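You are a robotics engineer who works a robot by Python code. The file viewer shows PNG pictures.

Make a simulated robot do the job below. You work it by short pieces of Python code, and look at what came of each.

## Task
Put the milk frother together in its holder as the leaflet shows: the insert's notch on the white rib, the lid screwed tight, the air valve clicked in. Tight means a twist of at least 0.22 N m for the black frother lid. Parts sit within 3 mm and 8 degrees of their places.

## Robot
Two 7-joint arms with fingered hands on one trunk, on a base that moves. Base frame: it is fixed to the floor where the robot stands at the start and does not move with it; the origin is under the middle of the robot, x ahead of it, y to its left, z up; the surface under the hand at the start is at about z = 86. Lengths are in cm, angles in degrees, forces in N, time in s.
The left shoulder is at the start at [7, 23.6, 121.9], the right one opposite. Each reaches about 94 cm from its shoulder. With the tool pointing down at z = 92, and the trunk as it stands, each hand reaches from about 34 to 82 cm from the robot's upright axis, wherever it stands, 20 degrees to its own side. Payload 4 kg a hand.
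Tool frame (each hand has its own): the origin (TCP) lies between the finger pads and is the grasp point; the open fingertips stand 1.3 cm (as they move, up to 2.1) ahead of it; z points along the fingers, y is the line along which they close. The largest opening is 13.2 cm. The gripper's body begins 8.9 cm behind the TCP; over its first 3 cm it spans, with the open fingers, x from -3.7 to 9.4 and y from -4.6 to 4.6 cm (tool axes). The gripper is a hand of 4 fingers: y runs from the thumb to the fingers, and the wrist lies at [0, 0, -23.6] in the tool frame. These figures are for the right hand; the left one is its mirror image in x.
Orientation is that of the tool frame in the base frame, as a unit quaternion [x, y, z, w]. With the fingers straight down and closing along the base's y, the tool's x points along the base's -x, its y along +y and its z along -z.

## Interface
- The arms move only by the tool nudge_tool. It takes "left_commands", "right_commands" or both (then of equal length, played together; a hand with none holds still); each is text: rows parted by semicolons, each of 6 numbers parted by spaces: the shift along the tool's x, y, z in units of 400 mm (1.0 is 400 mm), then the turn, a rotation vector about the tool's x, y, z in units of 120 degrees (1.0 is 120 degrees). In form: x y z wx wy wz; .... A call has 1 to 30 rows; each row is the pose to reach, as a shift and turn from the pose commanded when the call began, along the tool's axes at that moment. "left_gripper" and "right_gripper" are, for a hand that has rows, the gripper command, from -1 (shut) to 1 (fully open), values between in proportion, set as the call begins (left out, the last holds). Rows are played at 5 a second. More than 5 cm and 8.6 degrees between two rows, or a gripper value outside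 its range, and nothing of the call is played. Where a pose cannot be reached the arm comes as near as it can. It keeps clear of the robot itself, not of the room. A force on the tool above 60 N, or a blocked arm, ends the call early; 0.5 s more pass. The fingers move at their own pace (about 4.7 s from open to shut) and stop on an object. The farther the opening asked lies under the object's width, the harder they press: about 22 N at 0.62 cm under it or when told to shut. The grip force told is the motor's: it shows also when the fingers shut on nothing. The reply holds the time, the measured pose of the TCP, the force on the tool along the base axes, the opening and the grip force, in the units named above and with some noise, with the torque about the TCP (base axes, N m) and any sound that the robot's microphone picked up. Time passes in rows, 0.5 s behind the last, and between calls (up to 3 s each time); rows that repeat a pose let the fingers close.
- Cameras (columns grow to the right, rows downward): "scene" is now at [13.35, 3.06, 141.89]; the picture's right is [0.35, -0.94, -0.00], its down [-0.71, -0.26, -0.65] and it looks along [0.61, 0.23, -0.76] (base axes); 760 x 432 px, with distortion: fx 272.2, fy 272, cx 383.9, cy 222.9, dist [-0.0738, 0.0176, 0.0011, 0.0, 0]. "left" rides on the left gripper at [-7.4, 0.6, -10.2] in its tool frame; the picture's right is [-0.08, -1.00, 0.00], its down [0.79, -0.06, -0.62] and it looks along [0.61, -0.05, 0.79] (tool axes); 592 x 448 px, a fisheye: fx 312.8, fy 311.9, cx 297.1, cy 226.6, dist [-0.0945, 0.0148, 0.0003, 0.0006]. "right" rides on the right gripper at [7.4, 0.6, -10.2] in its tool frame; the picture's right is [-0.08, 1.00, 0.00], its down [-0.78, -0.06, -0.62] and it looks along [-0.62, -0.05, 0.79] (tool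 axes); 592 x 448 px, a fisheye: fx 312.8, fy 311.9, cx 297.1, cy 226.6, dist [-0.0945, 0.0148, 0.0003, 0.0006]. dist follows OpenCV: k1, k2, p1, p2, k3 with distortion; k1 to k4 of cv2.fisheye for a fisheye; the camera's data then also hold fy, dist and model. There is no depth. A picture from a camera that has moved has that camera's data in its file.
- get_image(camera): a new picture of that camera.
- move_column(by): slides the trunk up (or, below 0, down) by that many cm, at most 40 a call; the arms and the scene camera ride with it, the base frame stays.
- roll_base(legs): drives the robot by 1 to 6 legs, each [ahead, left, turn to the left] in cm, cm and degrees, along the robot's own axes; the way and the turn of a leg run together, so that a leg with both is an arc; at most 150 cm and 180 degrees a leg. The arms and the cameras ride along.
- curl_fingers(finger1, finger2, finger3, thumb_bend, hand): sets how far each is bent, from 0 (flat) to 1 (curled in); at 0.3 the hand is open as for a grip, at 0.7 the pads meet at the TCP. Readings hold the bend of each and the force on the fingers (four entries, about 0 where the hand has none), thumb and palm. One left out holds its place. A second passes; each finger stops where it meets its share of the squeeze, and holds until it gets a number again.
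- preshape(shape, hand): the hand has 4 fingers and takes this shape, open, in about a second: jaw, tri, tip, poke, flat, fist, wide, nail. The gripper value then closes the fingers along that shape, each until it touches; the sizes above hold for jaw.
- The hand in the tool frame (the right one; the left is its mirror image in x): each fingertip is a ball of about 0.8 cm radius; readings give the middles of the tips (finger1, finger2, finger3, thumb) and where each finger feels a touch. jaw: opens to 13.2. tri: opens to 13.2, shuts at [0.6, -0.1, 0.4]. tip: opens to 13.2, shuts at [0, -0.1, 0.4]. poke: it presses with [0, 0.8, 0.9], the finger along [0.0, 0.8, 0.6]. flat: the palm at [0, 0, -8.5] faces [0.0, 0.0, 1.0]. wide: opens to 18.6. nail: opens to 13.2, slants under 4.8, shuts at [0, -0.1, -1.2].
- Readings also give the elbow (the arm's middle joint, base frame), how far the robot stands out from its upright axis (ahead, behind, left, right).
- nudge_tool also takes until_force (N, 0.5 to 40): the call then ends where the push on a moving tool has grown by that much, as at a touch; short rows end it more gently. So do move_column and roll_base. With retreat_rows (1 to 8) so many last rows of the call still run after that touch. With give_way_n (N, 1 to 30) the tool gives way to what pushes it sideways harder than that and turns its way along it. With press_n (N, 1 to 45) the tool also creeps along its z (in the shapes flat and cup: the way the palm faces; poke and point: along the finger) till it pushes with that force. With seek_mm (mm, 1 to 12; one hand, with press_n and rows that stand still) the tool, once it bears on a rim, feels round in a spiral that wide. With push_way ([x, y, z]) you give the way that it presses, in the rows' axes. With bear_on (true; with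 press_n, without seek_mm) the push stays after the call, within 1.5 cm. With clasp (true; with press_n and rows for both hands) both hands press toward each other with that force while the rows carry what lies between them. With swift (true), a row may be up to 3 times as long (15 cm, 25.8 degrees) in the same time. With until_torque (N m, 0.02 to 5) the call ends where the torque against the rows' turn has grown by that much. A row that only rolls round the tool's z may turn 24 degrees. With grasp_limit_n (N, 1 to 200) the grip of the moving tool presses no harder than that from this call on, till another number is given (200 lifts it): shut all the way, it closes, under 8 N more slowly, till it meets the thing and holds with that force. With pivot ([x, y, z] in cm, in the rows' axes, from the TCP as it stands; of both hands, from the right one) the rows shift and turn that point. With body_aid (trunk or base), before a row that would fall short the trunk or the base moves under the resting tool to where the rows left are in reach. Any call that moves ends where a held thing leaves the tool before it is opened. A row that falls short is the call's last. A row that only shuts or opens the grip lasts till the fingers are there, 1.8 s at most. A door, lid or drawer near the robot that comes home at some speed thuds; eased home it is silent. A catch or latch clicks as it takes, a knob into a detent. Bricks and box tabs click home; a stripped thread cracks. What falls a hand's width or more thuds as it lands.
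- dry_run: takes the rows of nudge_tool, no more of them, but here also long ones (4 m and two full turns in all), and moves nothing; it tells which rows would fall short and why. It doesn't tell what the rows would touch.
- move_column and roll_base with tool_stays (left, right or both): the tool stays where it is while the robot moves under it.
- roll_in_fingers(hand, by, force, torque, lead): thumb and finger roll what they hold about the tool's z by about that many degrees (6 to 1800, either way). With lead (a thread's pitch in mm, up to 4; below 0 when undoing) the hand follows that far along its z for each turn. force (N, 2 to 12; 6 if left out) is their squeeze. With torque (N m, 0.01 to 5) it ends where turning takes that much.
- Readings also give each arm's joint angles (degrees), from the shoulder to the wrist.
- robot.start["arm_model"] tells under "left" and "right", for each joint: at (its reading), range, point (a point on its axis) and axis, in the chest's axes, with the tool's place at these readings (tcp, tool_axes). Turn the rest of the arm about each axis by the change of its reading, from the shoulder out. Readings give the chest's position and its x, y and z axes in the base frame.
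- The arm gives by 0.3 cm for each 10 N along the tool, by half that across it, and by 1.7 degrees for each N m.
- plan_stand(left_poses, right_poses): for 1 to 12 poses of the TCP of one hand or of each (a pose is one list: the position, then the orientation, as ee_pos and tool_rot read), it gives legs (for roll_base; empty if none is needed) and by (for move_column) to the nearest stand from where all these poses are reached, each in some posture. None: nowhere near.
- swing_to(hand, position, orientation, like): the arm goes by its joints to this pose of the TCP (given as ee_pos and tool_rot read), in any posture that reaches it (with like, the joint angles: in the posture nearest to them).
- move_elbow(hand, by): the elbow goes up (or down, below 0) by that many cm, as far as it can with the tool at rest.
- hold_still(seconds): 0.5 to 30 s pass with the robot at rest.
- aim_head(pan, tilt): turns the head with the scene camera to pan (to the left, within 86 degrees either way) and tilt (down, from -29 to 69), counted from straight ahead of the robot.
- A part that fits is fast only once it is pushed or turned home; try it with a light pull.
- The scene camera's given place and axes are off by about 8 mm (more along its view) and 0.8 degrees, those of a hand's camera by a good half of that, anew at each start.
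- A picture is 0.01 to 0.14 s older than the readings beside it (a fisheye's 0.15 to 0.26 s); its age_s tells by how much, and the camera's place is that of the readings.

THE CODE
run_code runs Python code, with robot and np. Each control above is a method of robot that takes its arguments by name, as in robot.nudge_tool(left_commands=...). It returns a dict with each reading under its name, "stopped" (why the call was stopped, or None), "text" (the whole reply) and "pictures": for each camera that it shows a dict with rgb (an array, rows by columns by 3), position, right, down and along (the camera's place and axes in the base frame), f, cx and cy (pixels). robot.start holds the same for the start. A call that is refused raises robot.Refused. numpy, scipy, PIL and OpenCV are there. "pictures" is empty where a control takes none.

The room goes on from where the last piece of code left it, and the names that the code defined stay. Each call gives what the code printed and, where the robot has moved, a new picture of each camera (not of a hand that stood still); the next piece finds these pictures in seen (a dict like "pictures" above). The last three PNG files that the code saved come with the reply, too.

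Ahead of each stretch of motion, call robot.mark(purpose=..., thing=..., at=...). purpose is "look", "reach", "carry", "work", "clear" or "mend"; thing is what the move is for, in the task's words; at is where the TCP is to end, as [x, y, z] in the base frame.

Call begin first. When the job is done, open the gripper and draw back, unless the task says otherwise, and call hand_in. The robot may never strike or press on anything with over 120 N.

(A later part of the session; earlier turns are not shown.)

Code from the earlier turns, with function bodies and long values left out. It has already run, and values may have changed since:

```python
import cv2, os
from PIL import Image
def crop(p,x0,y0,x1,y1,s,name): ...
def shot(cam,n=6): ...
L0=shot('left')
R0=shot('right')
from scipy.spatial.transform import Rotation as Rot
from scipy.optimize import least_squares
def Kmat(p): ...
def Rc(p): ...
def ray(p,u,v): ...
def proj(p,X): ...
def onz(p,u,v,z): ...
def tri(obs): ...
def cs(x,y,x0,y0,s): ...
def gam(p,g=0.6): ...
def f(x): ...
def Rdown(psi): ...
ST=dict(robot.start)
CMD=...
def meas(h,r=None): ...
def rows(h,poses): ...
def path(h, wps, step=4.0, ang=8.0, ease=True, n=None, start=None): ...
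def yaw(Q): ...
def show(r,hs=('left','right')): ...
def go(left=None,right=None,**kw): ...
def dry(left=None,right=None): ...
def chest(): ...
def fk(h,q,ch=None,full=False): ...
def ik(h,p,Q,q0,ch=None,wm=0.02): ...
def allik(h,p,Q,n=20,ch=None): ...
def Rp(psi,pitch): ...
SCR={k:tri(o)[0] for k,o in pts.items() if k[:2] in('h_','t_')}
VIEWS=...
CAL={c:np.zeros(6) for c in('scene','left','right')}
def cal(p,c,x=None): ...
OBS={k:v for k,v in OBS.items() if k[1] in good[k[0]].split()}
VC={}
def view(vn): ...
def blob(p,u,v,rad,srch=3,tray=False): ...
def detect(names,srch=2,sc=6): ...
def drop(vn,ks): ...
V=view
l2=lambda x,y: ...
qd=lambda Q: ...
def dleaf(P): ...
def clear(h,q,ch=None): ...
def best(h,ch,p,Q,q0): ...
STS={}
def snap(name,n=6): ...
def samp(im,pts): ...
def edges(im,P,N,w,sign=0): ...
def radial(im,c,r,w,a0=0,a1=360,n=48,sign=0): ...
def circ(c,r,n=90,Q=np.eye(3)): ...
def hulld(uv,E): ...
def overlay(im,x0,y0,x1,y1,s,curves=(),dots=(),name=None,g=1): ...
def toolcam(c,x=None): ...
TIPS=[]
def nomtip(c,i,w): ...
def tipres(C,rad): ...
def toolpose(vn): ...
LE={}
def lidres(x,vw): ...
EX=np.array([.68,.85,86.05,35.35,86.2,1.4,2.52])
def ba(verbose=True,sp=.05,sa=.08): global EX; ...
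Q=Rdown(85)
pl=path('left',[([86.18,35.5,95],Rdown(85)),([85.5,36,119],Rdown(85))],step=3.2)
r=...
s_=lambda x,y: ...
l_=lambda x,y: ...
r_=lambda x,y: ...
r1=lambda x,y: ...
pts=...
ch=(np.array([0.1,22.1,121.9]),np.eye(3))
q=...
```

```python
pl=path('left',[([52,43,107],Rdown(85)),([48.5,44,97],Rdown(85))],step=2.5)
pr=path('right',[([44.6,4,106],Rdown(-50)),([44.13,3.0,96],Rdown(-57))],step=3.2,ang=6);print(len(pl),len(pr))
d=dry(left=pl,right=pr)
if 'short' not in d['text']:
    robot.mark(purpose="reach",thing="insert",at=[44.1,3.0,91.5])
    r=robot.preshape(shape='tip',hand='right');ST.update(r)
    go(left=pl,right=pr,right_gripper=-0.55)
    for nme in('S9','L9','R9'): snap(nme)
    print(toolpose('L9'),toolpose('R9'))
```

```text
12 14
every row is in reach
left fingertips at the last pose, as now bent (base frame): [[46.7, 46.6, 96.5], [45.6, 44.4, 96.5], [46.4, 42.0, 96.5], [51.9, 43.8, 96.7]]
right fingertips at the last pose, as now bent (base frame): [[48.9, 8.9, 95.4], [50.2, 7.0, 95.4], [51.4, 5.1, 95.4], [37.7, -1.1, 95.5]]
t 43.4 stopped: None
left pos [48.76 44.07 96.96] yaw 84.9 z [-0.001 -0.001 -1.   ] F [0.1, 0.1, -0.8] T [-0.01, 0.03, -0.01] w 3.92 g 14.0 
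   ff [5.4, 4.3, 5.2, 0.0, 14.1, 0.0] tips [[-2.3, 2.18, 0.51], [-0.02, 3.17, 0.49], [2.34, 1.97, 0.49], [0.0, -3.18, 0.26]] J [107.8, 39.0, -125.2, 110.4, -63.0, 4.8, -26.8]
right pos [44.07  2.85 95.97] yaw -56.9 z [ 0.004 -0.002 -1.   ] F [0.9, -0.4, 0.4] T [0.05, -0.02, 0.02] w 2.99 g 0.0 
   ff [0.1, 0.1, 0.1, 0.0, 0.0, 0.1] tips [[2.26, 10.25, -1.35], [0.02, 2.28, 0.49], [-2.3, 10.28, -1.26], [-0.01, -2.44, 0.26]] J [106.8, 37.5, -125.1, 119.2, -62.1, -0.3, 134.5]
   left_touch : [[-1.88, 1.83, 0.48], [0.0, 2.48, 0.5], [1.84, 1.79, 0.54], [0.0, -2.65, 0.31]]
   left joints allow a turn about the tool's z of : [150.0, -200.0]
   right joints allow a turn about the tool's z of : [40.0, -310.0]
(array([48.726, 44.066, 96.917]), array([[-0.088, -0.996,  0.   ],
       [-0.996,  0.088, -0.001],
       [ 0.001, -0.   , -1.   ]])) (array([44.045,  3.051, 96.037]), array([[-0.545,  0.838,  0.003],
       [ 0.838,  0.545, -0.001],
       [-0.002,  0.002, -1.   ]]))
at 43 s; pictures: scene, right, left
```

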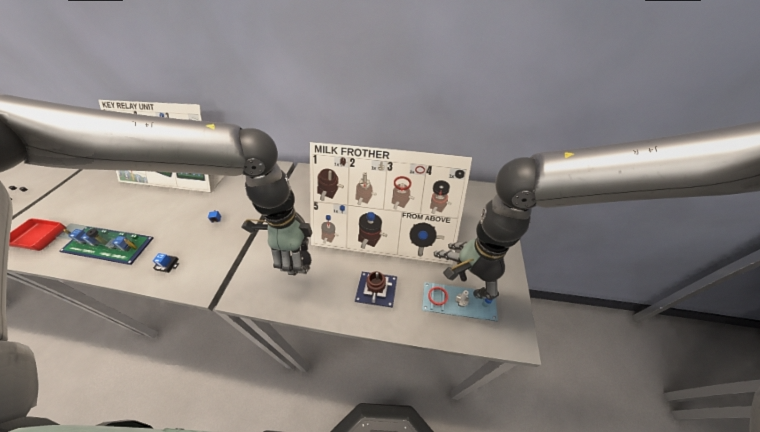

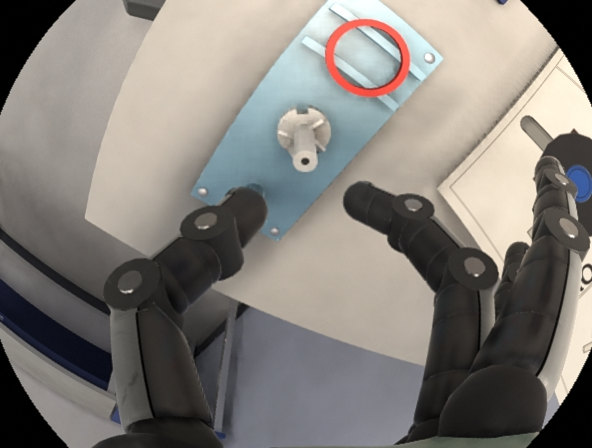

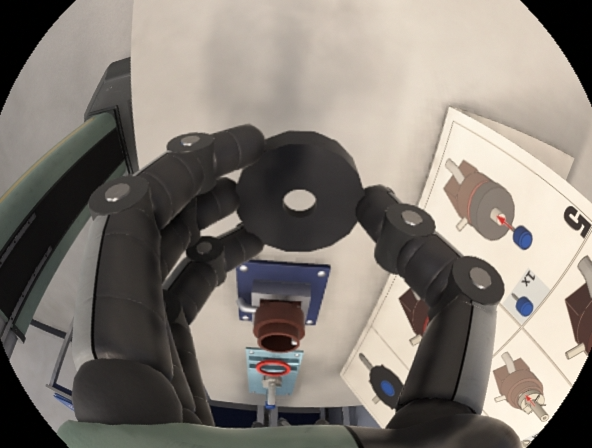

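```python
detect(['S9','L9','R9','R4'],srch=3,sc=5)
crop(gam(VIEWS['R9'][1],1.4),265,95,345,180,11,'a.png')
crop(gam(VIEWS['L9'][1],.7)[::-1,::-1],592-340,448-420,592-225,448-250,7,'b.png')
```

```text
at 43 s; pictures: d.png, a.png, b.png
```

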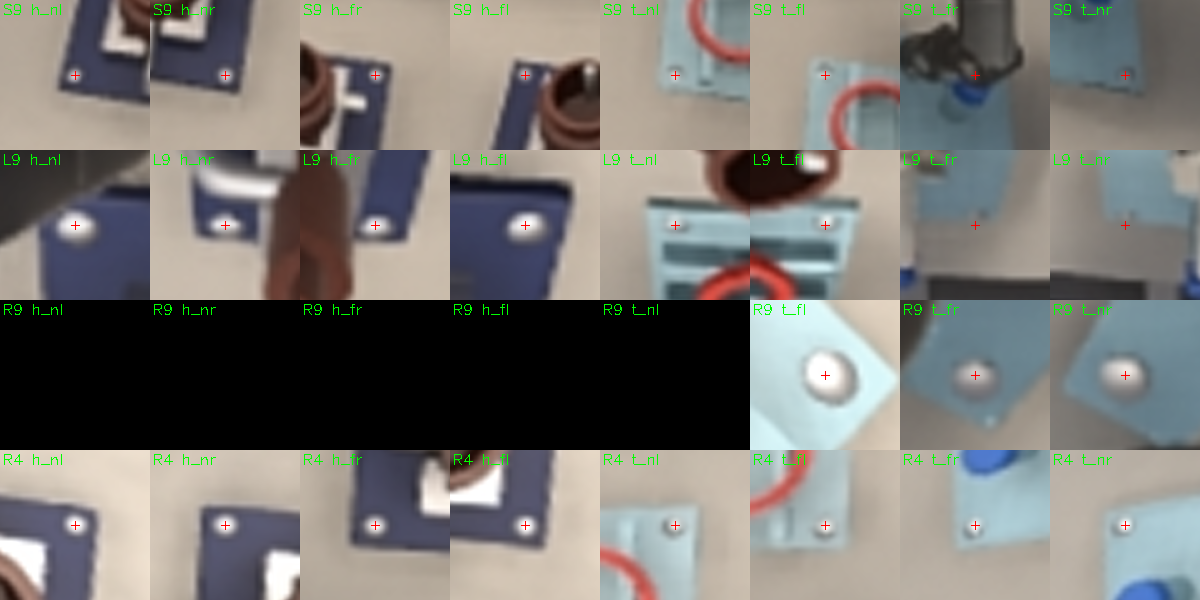

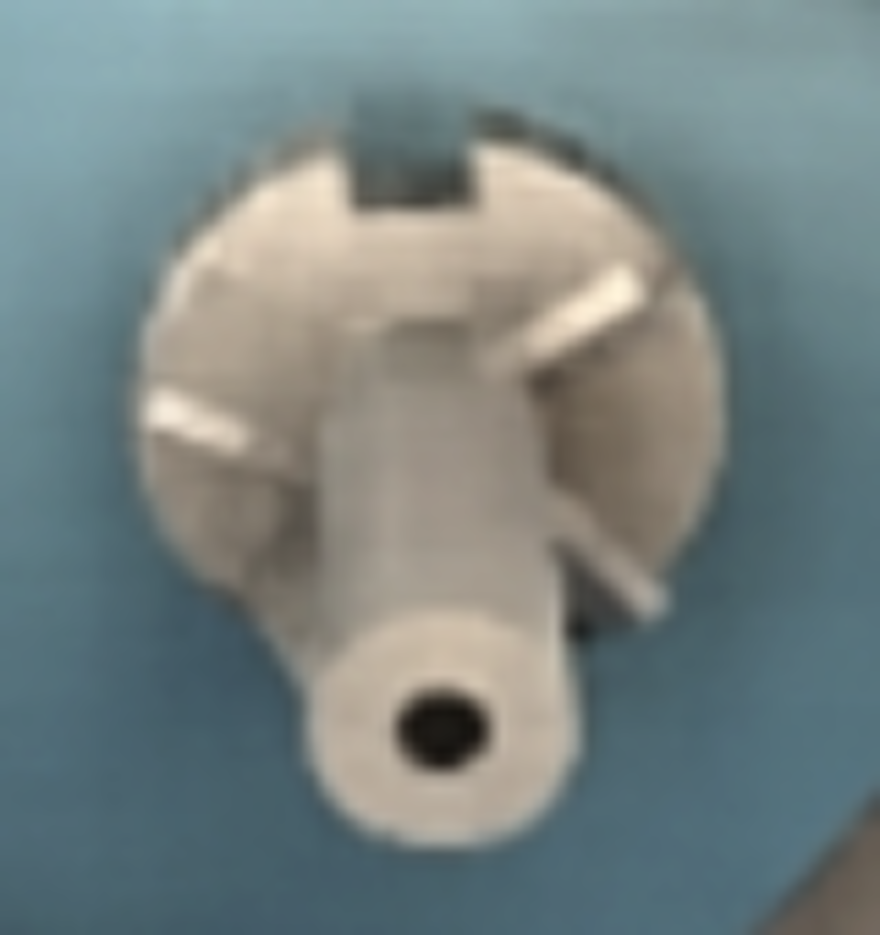

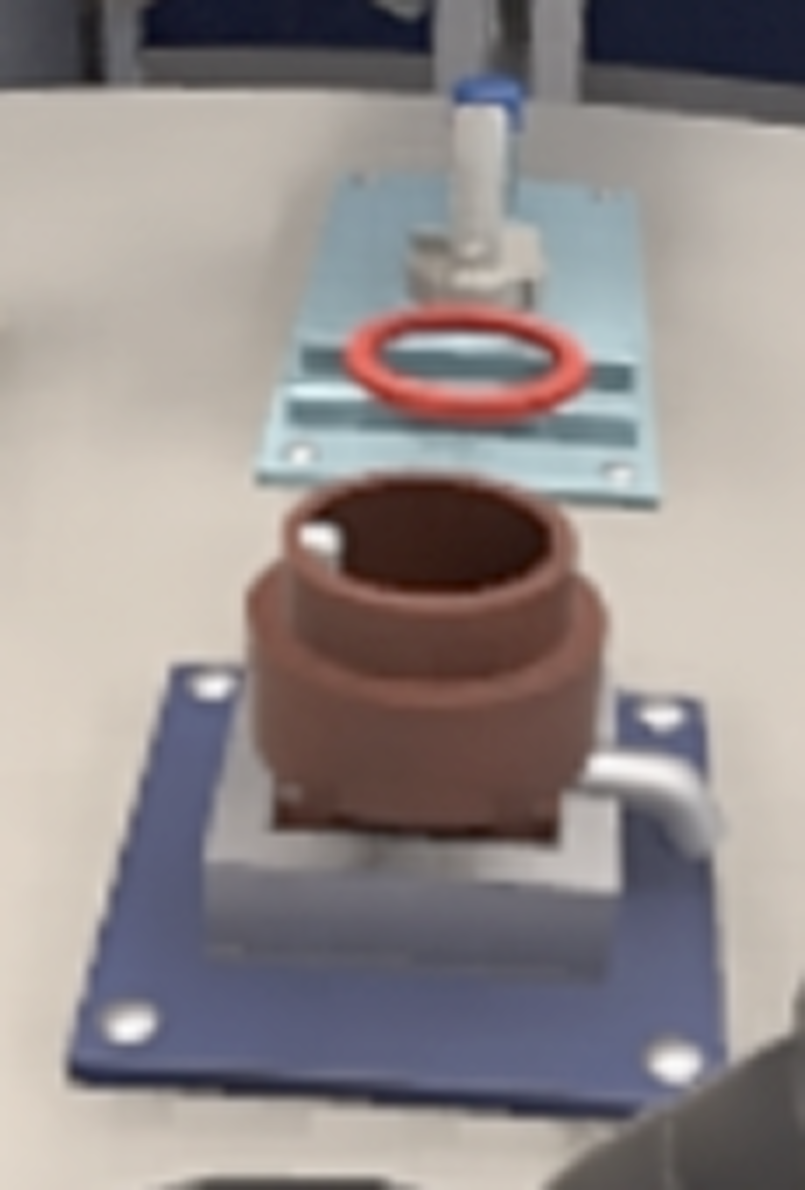

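```python
drop('S9','t_fr t_nr');drop('L9','t_fr t_nr')
def adj(vn,k,du,dv): OBS[vn,k]=(OBS[vn,k][0]+du,OBS[vn,k][1]+dv)
adj('R9','t_fl',1,.2);adj('R9','t_fr',0,.6);adj('R9','t_nr',-.2,.4);adj('L9','h_nl',0,.4);adj('L9','h_fl',0,.3);adj('L9','t_fl',0,-.3)
r9=lambda x,y:(V('R9'),*cs(x,y,265,95,11))
l9=lambda x,y:(V('L9'),591-cs(x,y,592-340,448-420,7)[0],447-cs(x,y,592-340,448-420,7)[1])
SCR['ins']=np.array([44.13,3.0,91.58]);SCR['rib']=np.array([48.27,25.16,92.27])
for k,kk in(('ins','ins_top'),('rib','rib')):
    for vn,o in zip(('S0','L0','R0','R1'),pts[kk]): OBS[vn,k]=o[1:]
OBS['R9','ins']=r9(443,730)[1:];OBS['L9','rib']=l9(319,535)[1:]
for i,c,rr_,a0,a1 in((1,(362,201),18,120,260),(3,(249,206),18,-30,40)):
    p=VIEWS['R9'][1];E,g=radial(p['rgb'],c,rr_,4,a0,a1,14,1);X=nomtip('right',i,2.99);X[2]=.5 if i==1 else .28
    TIPS.append(('right',i,X,np.array([ray(p,*e) for e in E])@Rc(p)))
ba()
for t,e in list(zip(TIPS,tipres(CAL,EX[:2])))[-6:]: print(t[:2],e.round(2))
```

```text
scene [0.696 0.33  0.53  0.109 0.339 0.306] +- [0.224 0.244 0.13  0.206 0.179 0.115]
left [-0.061  0.299  0.531 -0.44   0.288  0.377] +- [0.051 0.053 0.074 0.078 0.079 0.067]
right [-0.233  0.151  0.898  0.052 -0.267 -0.303] +- [0.055 0.061 0.089 0.106 0.089 0.09 ]
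h_nl [43.577 29.91  86.755] [0.041 0.045 0.096]
h_nr [42.593 21.623 86.755] [0.043 0.049 0.096]
h_fr [49.892 20.757 86.753] [0.043 0.049 0.096]
h_fl [50.87  29.04  86.753] [0.041 0.045 0.096]
t_nl [42.032 12.54  86.589] [0.048 0.055 0.101]
t_fl [48.306 11.802 86.594] [0.047 0.054 0.101]
t_fr [46.271 -5.364 86.593] [0.061 0.076 0.101]
t_nr [39.983 -4.629 86.592] [0.062 0.078 0.101]
ins [44.125  3.064 91.575] [0.051 0.062 0.105]
rib [48.26  25.173 92.234] [0.041 0.049 0.095]
EX [ 0.732  0.911 86.02  35.397 86.288  1.312  2.548] [0.042 0.055 0.059 0.068 0.231 0.219 0.027]
S0 rms 0.13 max t_nl 0.39 [-0.004 -0.006 -0.002  0.015 -0.007  0.013]
S2 rms 0.09 max h_nl 0.14 [ 0.005  0.015 -0.006 -0.051  0.011  0.   ]
S3 rms 0.06 max t_nl 0.14 [-0.006 -0.009  0.003  0.027 -0.015  0.007]
L0 rms 0.13 max rib 0.34 [-0.043 -0.009 -0.006  0.011 -0.043  0.004]
L1 rms 0.09 max t_fl 0.15 [-0.     0.001 -0.017  0.012  0.033  0.02 ]
L2 rms 0.09 max h_fl 0.14 [ 0.001  0.007  0.027 -0.002 -0.018 -0.011]
R0 rms 0.16 max t_fl 0.46 [ 0.066  0.029  0.009 -0.061  0.067  0.098]
R1 rms 0.16 max rib 0.26 [-0.019 -0.005 -0.07   0.051 -0.029 -0.064]
S4 rms 0.08 max t_nr 0.18 [-0.001  0.004 -0.007 -0.016  0.005  0.011]
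L3 rms 0.10 max t_fr 0.24 [-0.028  0.028 -0.009 -0.054 -0.059 -0.046]
R2 rms 0.07 max t_fl 0.16 [ 0.007 -0.001 -0.003  0.007 -0.001  0.031]
S5 rms 0.08 max h_fl 0.13 [ 0.009 -0.006  0.013  0.037  0.01  -0.023]
L4 rms 0.08 max h_nl 0.12 [ 0.082 -0.013 -0.005  0.027  0.135  0.081]
R4 rms 0.06 max t_nl 0.12 [ 0.007 -0.02  -0.025  0.082  0.017  0.003]
S9 rms 0.09 max h_fr 0.17 [ 0.001  0.004  0.    -0.012  0.    -0.004]
L9 rms 0.12 max h_nl 0.23 [ 0.046  0.071  0.008 -0.056  0.048  0.003]
R9 rms 0.31 max t_fl 0.71 [-0.04  -0.081  0.158  0.056 -0.002 -0.107]
('right', 0) [0.02 0.02 0.01 0.01 0.02 0.03 0.02 0.02 0.02 0.03 0.03 0.04 0.05 0.03]
('right', 1) [0.05 0.05 0.04 0.04 0.05 0.04 0.04 0.04 0.03 0.03 0.02 0.02 0.02 0.02]
('right', 2) [0.06 0.04 0.04 0.04 0.04 0.04 0.04 0.04 0.03 0.03 0.03 0.03 0.03 0.03]
('right', 3) [-0.01 -0.02 -0.02 -0.01 -0.02  0.    0.01  0.01  0.03  0.03  0.04  0.04
  0.04  0.06]
('right', 1) [0.05 0.04 0.04 0.04 0.03 0.04 0.03 0.03 0.02 0.02 0.02 0.02 0.01 0.02]
('right', 3) [0.06 0.06 0.06 0.08 0.07 0.07 0.09 0.09 0.09 0.09 0.09 0.08 0.07 0.07]
at 43 s; pictures: none, as the robot has not moved
```

```python
def cal(p,c,x=None):
    x=CAL[c] if x is None else x; R=Rc(p); U,_,Vt=np.linalg.svd(R); R=U@Vt; R2=R@Rot.from_rotvec(np.radians(x[3:6])).as_matrix()
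    q=dict(p); q['position']=p['position']+R@x[:3]; q['right'],q['down'],q['along']=R2.T
    if len(x)>6:
        q['f']=p['f']*(1+x[6]/100);q['fy']=p['fy']*(1+x[6]/100);q['cx']=p['cx']+x[7];q['cy']=p['cy']+x[8];q['dist']=np.array(p['dist'],float);q['dist'][0]+=x[9]/100
    return q
CAL6=dict(CAL)
for c in CAL: CAL[c]=np.r_[CAL[c][:6],0,0,0,0]
def rawpix(c,D):
    p=dict(L0 if c=='left' else R0);p['position']=np.zeros(3);p['right'],p['down'],p['along']=np.eye(3);return proj(p,D)
TIPE=[(c,i,X,rawpix(c,D)) for c,i,X,D in TIPS]
def rays(p,E):
    n=cv2.fisheye.undistortPoints(np.array(E,float).reshape(-1,1,2),Kmat(p),np.array(p['dist'],float))[:,0] if p['model']=='fisheye' else cv2.undistortPointsIter(np.array(E,float).reshape(-1,1,2),Kmat(p),np.array(p['dist'],float),None,None,(3,50,1e-9))[:,0]
    d=np.c_[n,np.ones(len(n))]@Rc(p).T;return d/np.linalg.norm(d,axis=1)[:,None]
def tipres(C,rad):
    q={c:toolcam(c,C[c]) for c in('left','right')}
    return [np.linalg.norm(np.cross(rays(q[c],E),X-q[c]['position']),axis=1)-rad[int(i==3)] for c,i,X,E in TIPE]
def ba(verbose=True,sp=.05,sa=.08):
    global EX
    ks=list(SCR);vs=[v for v in VIEWS if any(o[0]==v for o in OBS) or v in LE];cams=list(CAL)
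    x0=np.r_[np.concatenate([CAL[c] for c in cams]),np.concatenate([SCR[k] for k in ks]),np.concatenate([VC.get(v,np.zeros(6)) for v in vs]),EX]
    ob={v:([ks.index(k) for (w,k) in OBS if w==v],np.array([OBS[w,k] for (w,k) in OBS if w==v])) for v in vs}
    def un(x): return x[:30].reshape(3,10),x[30:30+3*len(ks)].reshape(-1,3),x[30+3*len(ks):-7].reshape(-1,6),x[-7:]
    cache={};qc={}
    def f(x,pr=False):
        C,X,W,ex=un(x);out=[]
        for i,v in enumerate(vs):
            c,p=VIEWS[v];key=(v,C[cams.index(c)].tobytes(),W[i].tobytes(),X.tobytes(),ex.tobytes() if v in LE else 0)
            if key not in cache or pr:
                if key[:3] not in qc: qc[key[:3]]=cal(cal(p,c,C[cams.index(c)]),c,W[i])
                q=qc[key[:3]];o=[W[i]/np.r_[[sp]*3,[sa]*3]]
                if ob[v][0]:
                    e=proj(q,X[ob[v][0]])-ob[v][1];o.append(e.ravel()/.25)
                    if pr: print(v,'rms %.2f'%np.sqrt((e**2).mean()),'max',ks[ob[v][0][np.abs(e).max(1).argmax()]],np.abs(e).max().round(2),W[i])
                if v in LE: o.append(hulld(proj(q,np.r_[circ(ex[2:5],ex[6],40),circ(ex[2:5]+[0,0,ex[5]],ex[6],40)]),LE[v])/1.2)
                cache[key]=np.concatenate(o)
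            out.append(cache[key])
        out.append(C[0]/np.r_[.6,.6,1,.7,.7,.7,.7,2,2,.5]);out+= [C[i]/np.r_[.35,.35,.5,.5,.5,.5,.7,2,2,.5] for i in(1,2)]
        key=(C.tobytes(),ex[:2].tobytes())
        if key not in cache: cache[key]=np.concatenate(tipres(dict(zip(cams,C)),ex[:2]))/.25
        out.append(cache[key])
        for g in('h_','t_'):
            z=X[[i for i,k in enumerate(ks) if k.startswith(g)],2];out.append((z-z.mean())/.01)
        return np.concatenate(out)
    s=least_squares(f,x0,loss='soft_l1',f_scale=2,max_nfev=15);C,X,W,EX=un(s.x)
    sd=np.sqrt(np.diag(np.linalg.pinv(s.jac.T@s.jac)));Cs,Xs,_,es=un(sd);print('cost',s.cost)
    for i,c in enumerate(cams): CAL[c]=C[i];print(c,C[i],'+-',Cs[i].round(2))
    for i,k in enumerate(ks): SCR[k]=X[i]; (verbose and print(k,X[i],Xs[i]))
    for i,v in enumerate(vs): VC[v]=W[i]
    print('EX',EX,es);f(s.x,verbose)
np.set_printoptions(linewidth=200)
E,g=radial(VIEWS['L6'][1]['rgb'],(299.5,162),52.5,4,sign=1);LE['L6']=E
ba()
```

```text
cost 61.53302581663495
scene [ 0.646  0.267  0.449  0.194  0.338  0.304 -0.032 -0.203 -0.595  0.077] +- [0.25 0.26 0.38 0.3  0.23 0.11 0.55 1.22 1.46 0.29]
left [-0.069  0.286  0.546 -0.362  0.377  0.383 -0.025  0.472 -0.378 -0.116] +- [0.05 0.05 0.1  0.18 0.23 0.07 0.23 1.08 0.92 0.17]
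right [-0.228  0.132  0.944 -0.023  0.043 -0.281 -0.074  1.559  0.073 -0.14 ] +- [0.06 0.06 0.12 0.23 0.25 0.1  0.32 1.12 1.05 0.21]
h_nl [43.585 29.919 86.729] [0.04  0.044 0.096]
h_nr [42.602 21.624 86.729] [0.043 0.047 0.096]
h_fr [49.913 20.763 86.727] [0.043 0.047 0.096]
h_fl [50.889 29.054 86.727] [0.041 0.043 0.096]
t_nl [42.042 12.532 86.563] [0.048 0.053 0.101]
t_fl [48.321 11.798 86.569] [0.048 0.053 0.1  ]
t_fr [46.29  -5.389 86.569] [0.063 0.076 0.101]
t_nr [39.99  -4.662 86.568] [0.063 0.077 0.101]
ins [44.138  3.05  91.56 ] [0.052 0.061 0.101]
rib [48.274 25.184 92.216] [0.041 0.047 0.094]
EX [ 0.734  0.925 86.101 35.406 86.206  1.364  2.549] [0.042 0.055 0.053 0.059 0.165 0.108 0.018]
S0 rms 0.12 max t_nl 0.39 [-0.002 -0.003  0.     0.009  0.003  0.013]
S2 rms 0.07 max h_nl 0.13 [ 0.003  0.015 -0.01  -0.058  0.008  0.   ]
S3 rms 0.07 max t_nl 0.14 [-0.006 -0.007  0.006  0.024 -0.016  0.009]
L0 rms 0.14 max rib 0.35 [-0.043 -0.01  -0.001  0.003 -0.039  0.013]
L1 rms 0.07 max t_nl 0.14 [ 0.003 -0.001 -0.008  0.007  0.003  0.015]
L2 rms 0.05 max h_fl 0.08 [-0.006 -0.006  0.021  0.024 -0.027 -0.025]
R0 rms 0.16 max t_fl 0.37 [ 0.062  0.03   0.008 -0.066  0.038  0.131]
R1 rms 0.15 max rib 0.29 [-0.016 -0.009 -0.072  0.047 -0.007 -0.075]
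S4 rms 0.09 max t_nr 0.19 [-0.002  0.002 -0.01  -0.011  0.002  0.015]
L3 rms 0.11 max t_fr 0.25 [-0.015  0.028 -0.019 -0.066 -0.039 -0.046]
R2 rms 0.05 max t_fl 0.11 [ 0.01  -0.004  0.     0.008  0.011  0.034]
S5 rms 0.06 max t_nl 0.14 [ 0.011 -0.008  0.014  0.044  0.012 -0.028]
L4 rms 0.06 max h_nl 0.11 [ 0.123 -0.009 -0.01   0.024  0.182  0.094]
R4 rms 0.05 max h_nr 0.11 [ 0.01  -0.022 -0.024  0.086  0.033  0.   ]
S9 rms 0.09 max h_fr 0.15 [-0.     0.003  0.001 -0.007 -0.005 -0.006]
L9 rms 0.11 max rib 0.19 [ 0.062  0.07   0.006 -0.047  0.061 -0.001]
R9 rms 0.22 max t_fl 0.44 [-0.045 -0.073  0.157  0.068 -0.01  -0.12 ]
at 43 s; pictures: none, as the robot has not moved
```

```python
def truetool(vn):
    c=VIEWS[vn][0];q=view(vn);t=toolcam(c);Q=Rc(q)@Rc(t).T;return q['position']-Q@t['position'],Q
for vn in('R9','L9'): P,Q=truetool(vn);print(vn,P,yaw(Q),Q[:,2])
I=SCR['ins']
for z in(86.9,87.1,87.3,87.5):
    ps=[onz(*r9(x,y),z)-I for x,y in((138,420),(727,400),(353,210),(479,205),(343,150),(473,140))]
    print(z,[(round(np.hypot(*p[:2]),2),round(np.degrees(np.arctan2(p[1],p[0])),1)) for p in ps],np.linalg.norm(ps[2]-ps[3]))
print('stem',[np.linalg.norm(onz(*r9(x,y),I[2])-I).round(3) for x,y in((306,735),(580,728),(443,849),(395,730),(491,730))])
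print('bottom edge',[np.hypot(*(onz(*r9(480,102),z)-I)[:2]).round(2) for z in(86.3,86.4,86.5)])
B=np.array([46.76,25.34])
def bodycurves(q,B,zt=92.25,zs=90.7,ri=1.7,rn=2.02,ro=2.48): return [proj(q,circ([*B,zt],ri)),proj(q,circ([*B,zt],rn)),proj(q,circ([*B,zs],ro)),proj(q,circ([*B,zs],rn))]
def around(vn,X,half,size,curves=(),dots=(),g=.7,q=None):
    q=q or view(vn);u,v=proj(q,X)[0];h=int(half*q['f']/np.linalg.norm(X-q['position']))+1
    im=cv2.copyMakeBorder(VIEWS[vn][1]['rgb'],200,200,200,200,cv2.BORDER_CONSTANT);x0,y0=int(u)-h+200,int(v)-h+200
    c=overlay(im,x0,y0,x0+2*h,y0+2*h,size/(2*h),[c+200 for c in curves],[np.array(d)+200 for d in dots],g=g);print(vn,'origin',x0-200,y0-200,'scale',size/(2*h))
    return cv2.resize(c,(size,size))
def grid(ts,n,name='a.png'): Image.fromarray(np.vstack([np.hstack(ts[i:i+n]) for i in range(0,len(ts),n)])).save(name)
grid([around(vn,np.array([*B,91.5]),4,500,bodycurves(view(vn),B)) for vn in('L9','L0','R1','R0','S5','L1')],3)
```

```text
R9 [44.017  3.003 95.86 ] -56.868847732125 [ 0.001 -0.001 -1.   ]
L9 [48.8   43.998 96.962] 84.97910773532766 [ 0.001 -0.002 -1.   ]
86.9 [(np.float64(1.68), np.float64(-143.3)), (np.float64(1.7), np.float64(26.3)), (np.float64(1.15), np.float64(141.1)), (np.float64(1.14), np.float64(105.4)), (np.float64(1.52), np.float64(137.8)), (np.float64(1.52), np.float64(110.3))] 0.7027768575077382
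87.1 [(np.float64(1.66), np.float64(-145.8)), (np.float64(1.68), np.float64(28.8)), (np.float64(1.21), np.float64(139.9)), (np.float64(1.19), np.float64(106.3)), (np.float64(1.57), np.float64(137.0)), (np.float64(1.57), np.float64(110.8))] 0.6951754284880224
87.3 [(np.float64(1.64), np.float64(-148.4)), (np.float64(1.66), np.float64(31.3)), (np.float64(1.27), np.float64(138.9)), (np.float64(1.25), np.float64(107.2)), (np.float64(1.63), np.float64(136.3)), (np.float64(1.63), np.float64(111.3))] 0.6875739994683006
87.5 [(np.float64(1.62), np.float64(-151.1)), (np.float64(1.64), np.float64(33.9)), (np.float64(1.33), np.float64(137.9)), (np.float64(1.31), np.float64(108.0)), (np.float64(1.68), np.float64(135.7)), (np.float64(1.69), np.float64(111.7))] 0.6799725704485843
stem [np.float64(0.617), np.float64(0.608), np.float64(0.598), np.float64(0.22), np.float64(0.21)]
bottom edge [np.float64(1.59), np.float64(1.62), np.float64(1.65)]
L9 origin 235 294 scale 5.9523809523809526
L0 origin 268 -1 scale 6.944444444444445
R1 origin 323 10 scale 7.352941176470588
R0 origin 478 38 scale 9.25925925925926
S5 origin 350 375 scale 13.88888888888889
L1 origin 447 43 scale 8.333333333333334
at 43 s; pictures: a.png
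```

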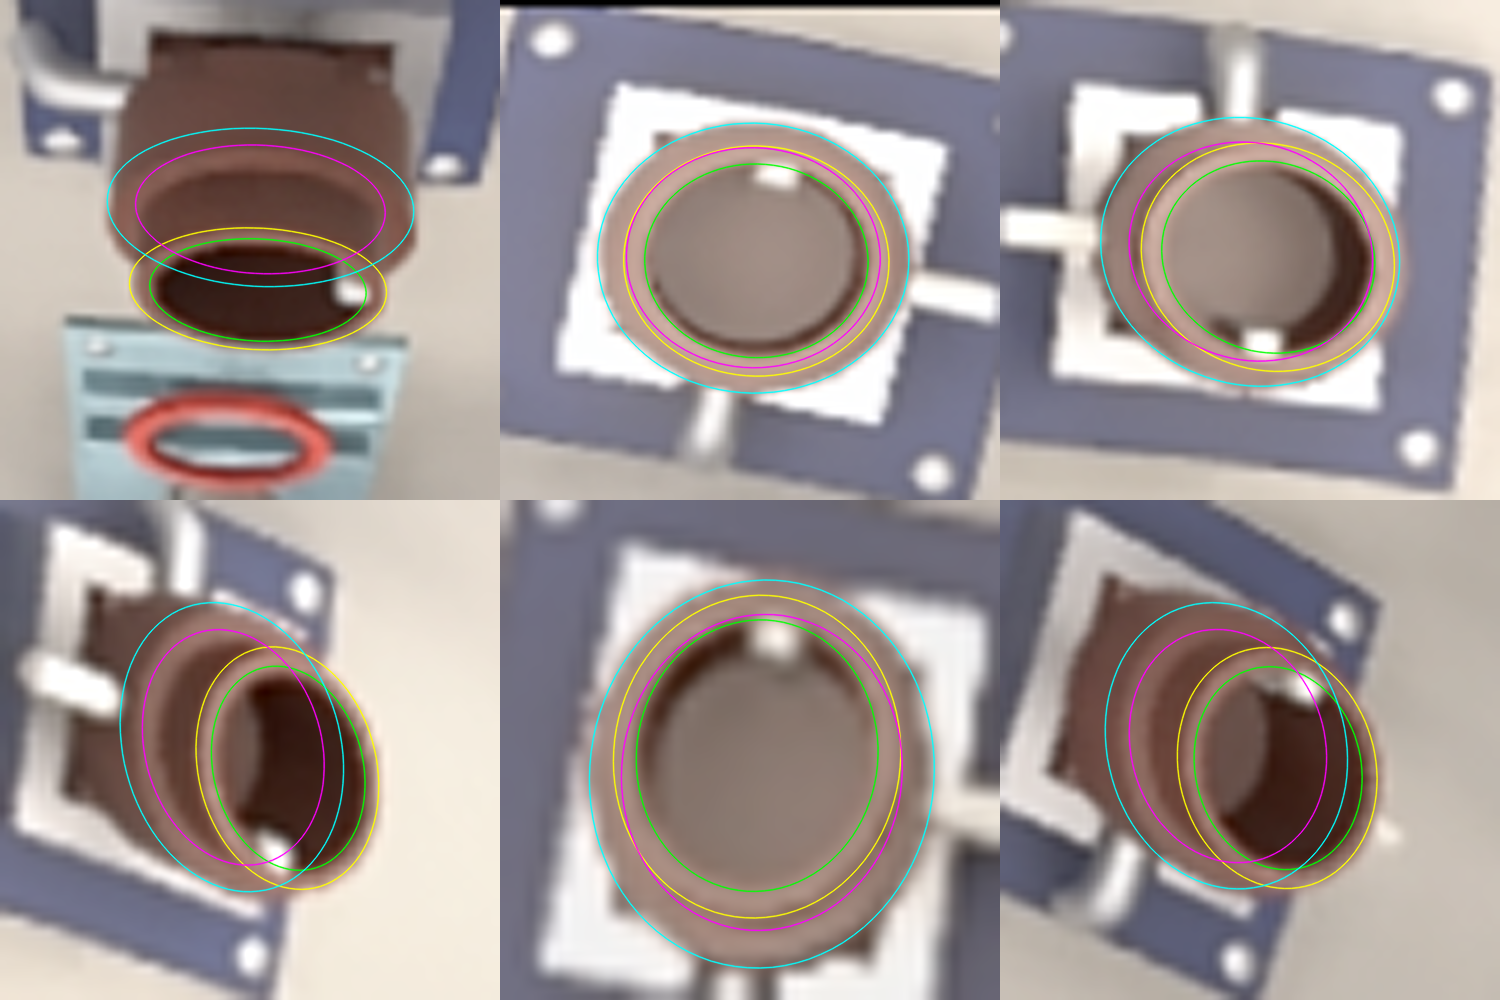

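```python
def Rg(psi,a=-3): return Rdown(psi)@Rot.from_euler('x',a,degrees=True).as_matrix()
CMD['right']=(truetool('R9')[0],CMD['right'][1])
Q=Rg(-57);G=np.array([0,0,.42]);tgt=SCR['ins']+[0,0,-.65]-Q@G
r=go(right=path('right',[(tgt,Q)],step=1.3),right_gripper=-0.68)
if not r['stopped']:
    snap('R10');r=go(right=[CMD['right']]*2,right_gripper=-1,grasp_limit_n=10)
snap('R11');snap('L11');print(toolpose('R10')[0],toolpose('R11')[0],ST['left_grasp_force'])
grid([overlay(VIEWS[v][1]['rgb'],230,110,380,260,5) for v in('R10','R11')],2)
```

```text
t 44.9 stopped: None
right pos [43.98  3.06 91.21] yaw -56.9 z [ 0.045  0.028 -0.999] F [-0.1, -0.6, 0.2] T [0.0, -0.04, -0.02] w 2.07 g 0.0 
   ff [0.0, 0.1, 0.0, 0.0, 0.0, 0.0] tips [[2.3, 10.09, -0.98], [0.04, 1.77, 0.54], [-2.34, 10.18, -0.97], [0.03, -2.03, 0.27]] J [98.3, 39.3, -123.5, 117.3, -59.5, -8.9, 130.9]
   left_touch : [[-1.99, 1.83, 0.46], [0.0, 2.47, 0.5], [1.81, 1.79, 0.49], [0.0, -2.58, 0.34]]
   right joints allow a turn about the tool's z of : [40.0, -310.0]
t 46.3 stopped: None
right pos [43.98  3.08 91.23] yaw -56.9 z [ 0.045  0.028 -0.999] F [-0.1, -0.1, 0.0] T [0.01, -0.04, -0.01] w 0.83 g 4.8 
   ff [0.1, 4.8, 0.0, 0.0, 4.6, 0.0] tips [[2.23, 9.28, -0.48], [0.1, 0.97, 0.59], [-2.28, 9.41, -0.37], [0.04, -1.2, 0.27]] J [98.3, 39.3, -123.5, 117.3, -59.5, -8.9, 130.9]
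   left_mean force : [-0.01, 0.08, -0.35]
   left_touch : [[-1.86, 1.64, 0.46], [0.02, 2.36, 0.5], [1.89, 1.72, 0.51], [-0.01, -2.57, 0.42]]
   right_mean force : [-0.09, -0.2, 0.01]
   right_touch : [None, [-0.21, 0.43, 0.4], None, [-0.32, -0.65, 0.38]]
   right joints allow a turn about the tool's z of : [40.0, -310.0]
[44.084  3.123 91.195] [44.089  3.14  91.223] 13.2
at 46 s; pictures: scene, right, a.png
```

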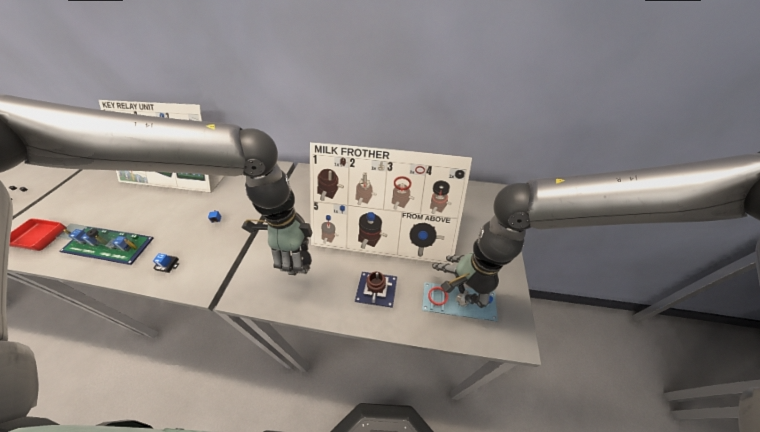

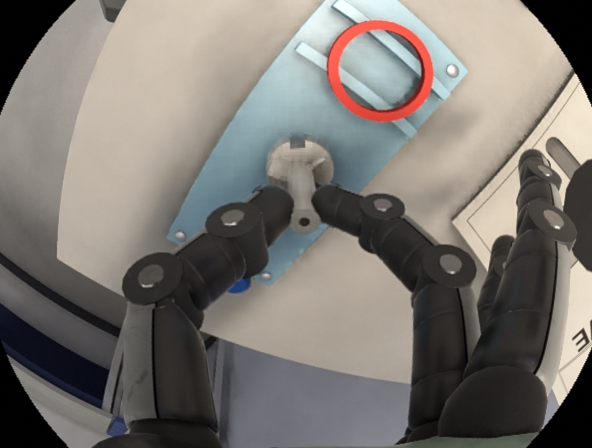

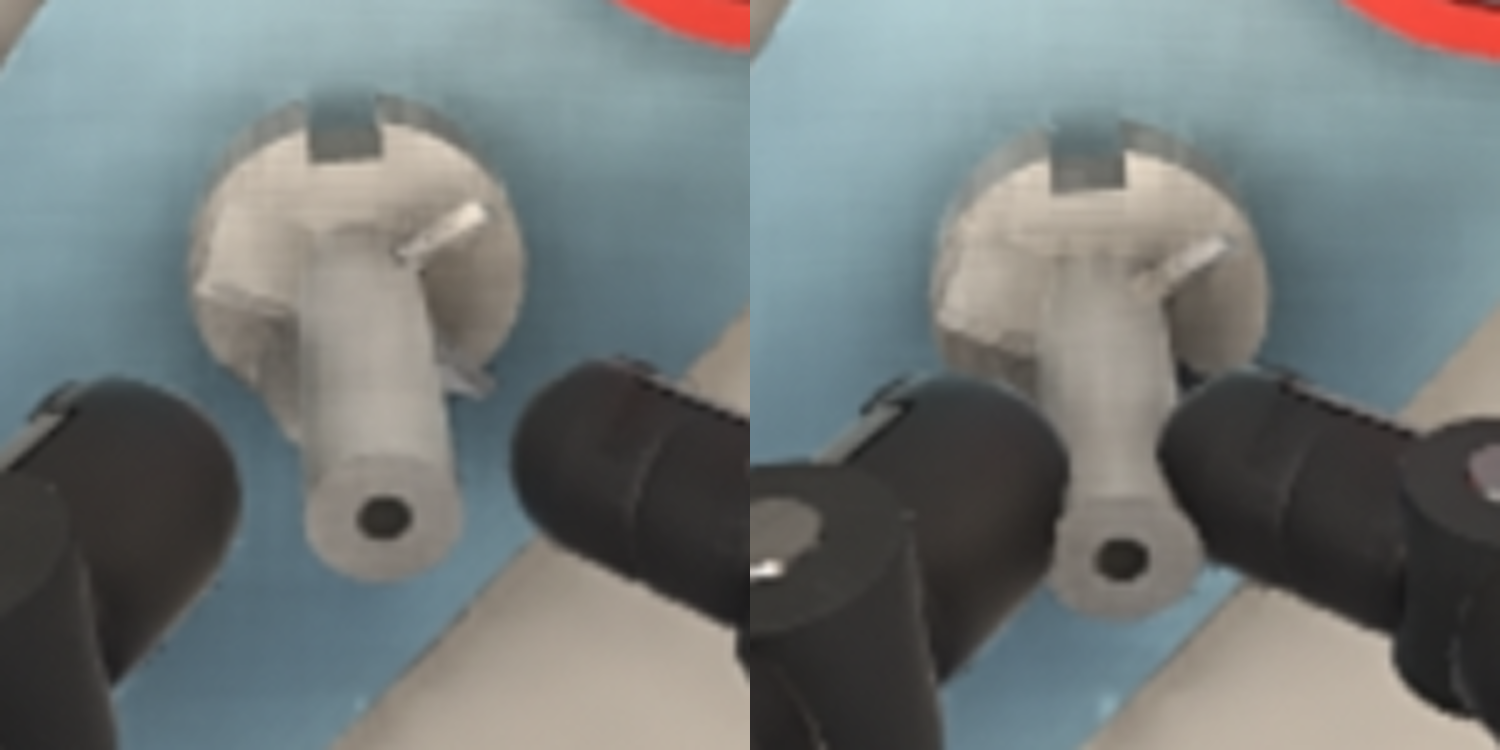

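```python
def screwfit(vn,k,w=2.0):
    q=view(vn);X=SCR[k];c0=proj(q,X)[0];C=proj(q,circ(X,.3,32))-c0;b=blob(q,*c0,np.linalg.norm(C,axis=1).mean(),4,k[0]=='t')
    if b is None: return None
    c=np.array(b[:2]);N=C/np.linalg.norm(C,axis=1)[:,None]
    im=q['rgb'].astype(np.float32);g=(im[:,:,0]+5)/(im[:,:,2]+5)*300 if k[0]=='t' else im[:,:,0]**.5*10
    for it in range(3):
        E,gg=edges(np.dstack([g]*3),c+C,N,w,-1);c=E.mean(0)-C.mean(0)
    return c,E
def det2(vn,ks):
    ts=[]
    for k in ks.split():
        o=screwfit(vn,k)
        if o is None: continue
        c,E=o;OBS[vn,k]=tuple(c);im=cv2.copyMakeBorder(VIEWS[vn][1]['rgb'],20,20,20,20,0);x0,y0=int(c[0])+6,int(c[1])+6
        ts.append(overlay(im,x0,y0,x0+28,y0+28,6,dots=[E+20,c+20]))
    return ts
ts=sum([det2(v,'t_fl t_fr t_nr') for v in('R9','R10','R11')],[]);grid(ts,9,'d.png')
OBS['R10','ins']=cs(384,517,230,110,5)
ba(False)
for vn in('R9','R10','R11'):
    P,Q=truetool(vn);print(vn,P,toolpose(vn)[0],VC[vn],'stem top in tool',Q.T@(SCR['ins']-P))
print(SCR['ins'],onz(view('R11'),*cs(1121-750,559,230,110,5),SCR['ins'][2]))
t=toolcam('right')
def ball(t,X,r):
    d=np.array(X)-t['position'];d/=np.linalg.norm(d);a=np.cross(d,[0,1,0]);a/=np.linalg.norm(a);return proj(t,circ(X,r,40,np.stack([a,np.cross(d,a),d],1)))
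grid([overlay(VIEWS[v][1]['rgb'],230,110,380,260,5,[ball(t,np.array(STS[v]['right_fingertips'][i])*[0,1,1],rr_) for i,rr_ in((1,.8),(3,.94))],g=.6) for v in('R10','R11')],2)
```

```text
cost 89.64632958751201
scene [ 0.657  0.39   0.454  0.216  0.259  0.315  0.033 -0.612 -0.34   0.017] +- [0.25 0.26 0.38 0.3  0.23 0.11 0.55 1.23 1.46 0.29]
left [-0.061  0.282  0.543 -0.425  0.411  0.38   0.107  0.611  0.115 -0.178] +- [0.05 0.05 0.1  0.18 0.23 0.07 0.22 1.08 0.91 0.17]
right [-0.268  0.176  0.812 -0.195 -0.059 -0.343  0.359  0.822  1.267 -0.28 ] +- [0.05 0.06 0.1  0.22 0.24 0.09 0.29 1.08 1.03 0.21]
EX [ 0.74   0.894 86.112 35.397 86.16   1.373  2.55 ] [0.042 0.052 0.052 0.058 0.163 0.108 0.018]
R9 [44.064  2.996 95.716] [44.045  3.051 96.037] [-0.007 -0.144  0.288  0.051 -0.011  0.009] stem top in tool [-0.02   0.086  4.294]
R10 [44.074  3.028 91.291] [44.084  3.123 91.195] [-0.047  0.125 -0.028  0.008  0.001 -0.256] stem top in tool [-0.049  0.077 -0.128]
R11 [44.065  3.16  91.214] [44.089  3.14  91.223] [-0.014 -0.027 -0.011  0.002  0.015 -0.072] stem top in tool [-0.164  0.017 -0.207]
[44.159  3.026 91.422] [44.218  2.826 91.422]
at 46 s; pictures: d.png, a.png
```

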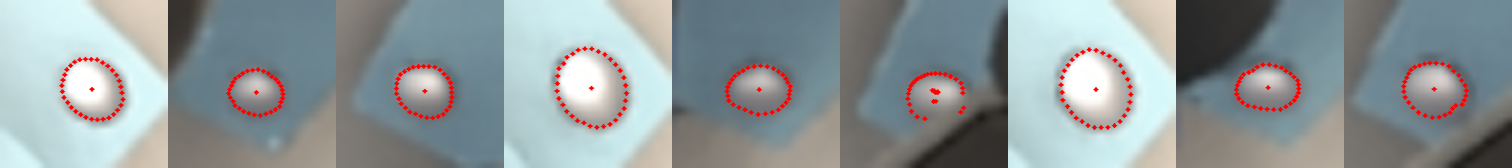

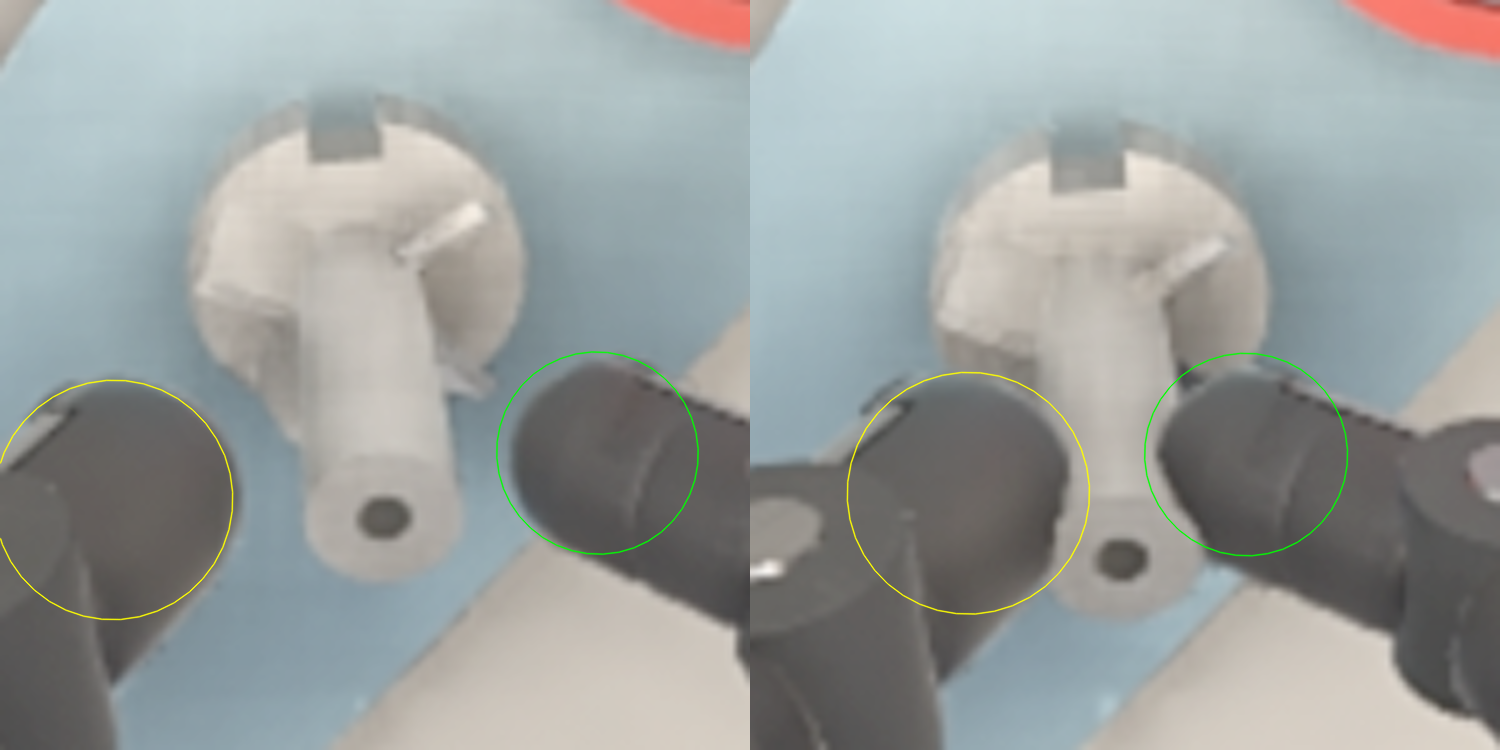

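```python
snap('R12')
for nm,p in(('R10',VIEWS['R10'][1]),('R11',VIEWS['R11'][1]),('seen',seen.get('right')),('R12',VIEWS['R12'][1])):
    if p: print(nm,p['position'],p['along'],p['age_s'],blob(p,452,70,6,6,True))
for nm in('L9','L11'):
    p=VIEWS[nm][1];print(nm,p['position'],p['along'],blob(p,321,273,3,4))
p=shot('left',1);print(p['position'],p['along'],blob(p,321,273,3,4))
for p in(VIEWS['S9'][1],shot('scene',2)):print(p['position'],p['along'],blob(p,390,302,1.3,3))
for k in('L9','R10','R11'): print(STS[k]['chest position'],STS[k]['chest axes'],STS[k]['robot x, y, heading'],STS[k]['left_ee_pos'])
```

```text
R10 [ 40.1    9.38 101.4 ] [ 0.332 -0.52  -0.787] 0.217 (np.float64(452.4977528452873), np.float64(69.04896621778607), np.float32(13.277557))
R11 [ 40.1    9.39 101.43] [ 0.332 -0.519 -0.788] 0.199 (np.float64(451.60759687423706), np.float64(70.4284236729145), np.float32(12.097504))
seen [ 40.1    9.39 101.43] [ 0.332 -0.519 -0.788] 0.199 (np.float64(451.5904667675495), np.float64(70.33521831035614), np.float32(13.873627))
R12 [ 40.1    9.39 101.43] [ 0.332 -0.519 -0.788] 0.199 (np.float64(451.60619181394577), np.float64(70.37719142436981), np.float32(13.506439))
L9 [ 48.78  51.5  107.11] [-0.007 -0.617 -0.787] (np.float64(320.70563462376595), np.float64(272.9546246305108), np.float32(37.611687))
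L11 [ 48.78  51.49 107.12] [-0.007 -0.617 -0.787] (np.float64(320.661927819252), np.float64(272.91664706915617), np.float32(37.748604))
[ 48.78  51.49 107.12] [-0.007 -0.617 -0.787] (np.float64(320.66252613067627), np.float64(272.9174037873745), np.float32(38.498795))
[ 13.69  22.52 153.77] [ 0.641  0.034 -0.767] (np.float64(389.42699217796326), np.float64(303.43656861782074), np.float32(22.831314))
[ 13.69  22.51 153.82] [ 0.641  0.034 -0.767] (np.float64(389.46805986762047), np.float64(303.543426156044), np.float32(22.3975))
[0.19, 22.09, 133.97] [[1.0, -0.0002, -0.0037], [0.0002, 1.0, -0.0001], [0.0037, 0.0001, 1.0]] [-0.46, 21.78, 0.4] [48.76, 44.07, 96.96]
[0.2, 22.09, 134.01] [[1.0, -0.0002, -0.0038], [0.0002, 1.0, -0.0001], [0.0038, 0.0001, 1.0]] [-0.46, 21.78, 0.4] [48.76, 44.08, 96.95]
[0.19, 22.08, 134.01] [[1.0, -0.0002, -0.0037], [0.0002, 1.0, -0.0001], [0.0037, 0.0001, 1.0]] [-0.46, 21.78, 0.4] [48.76, 44.07, 96.96]
at 46 s; pictures: none, as the robot has not moved
```

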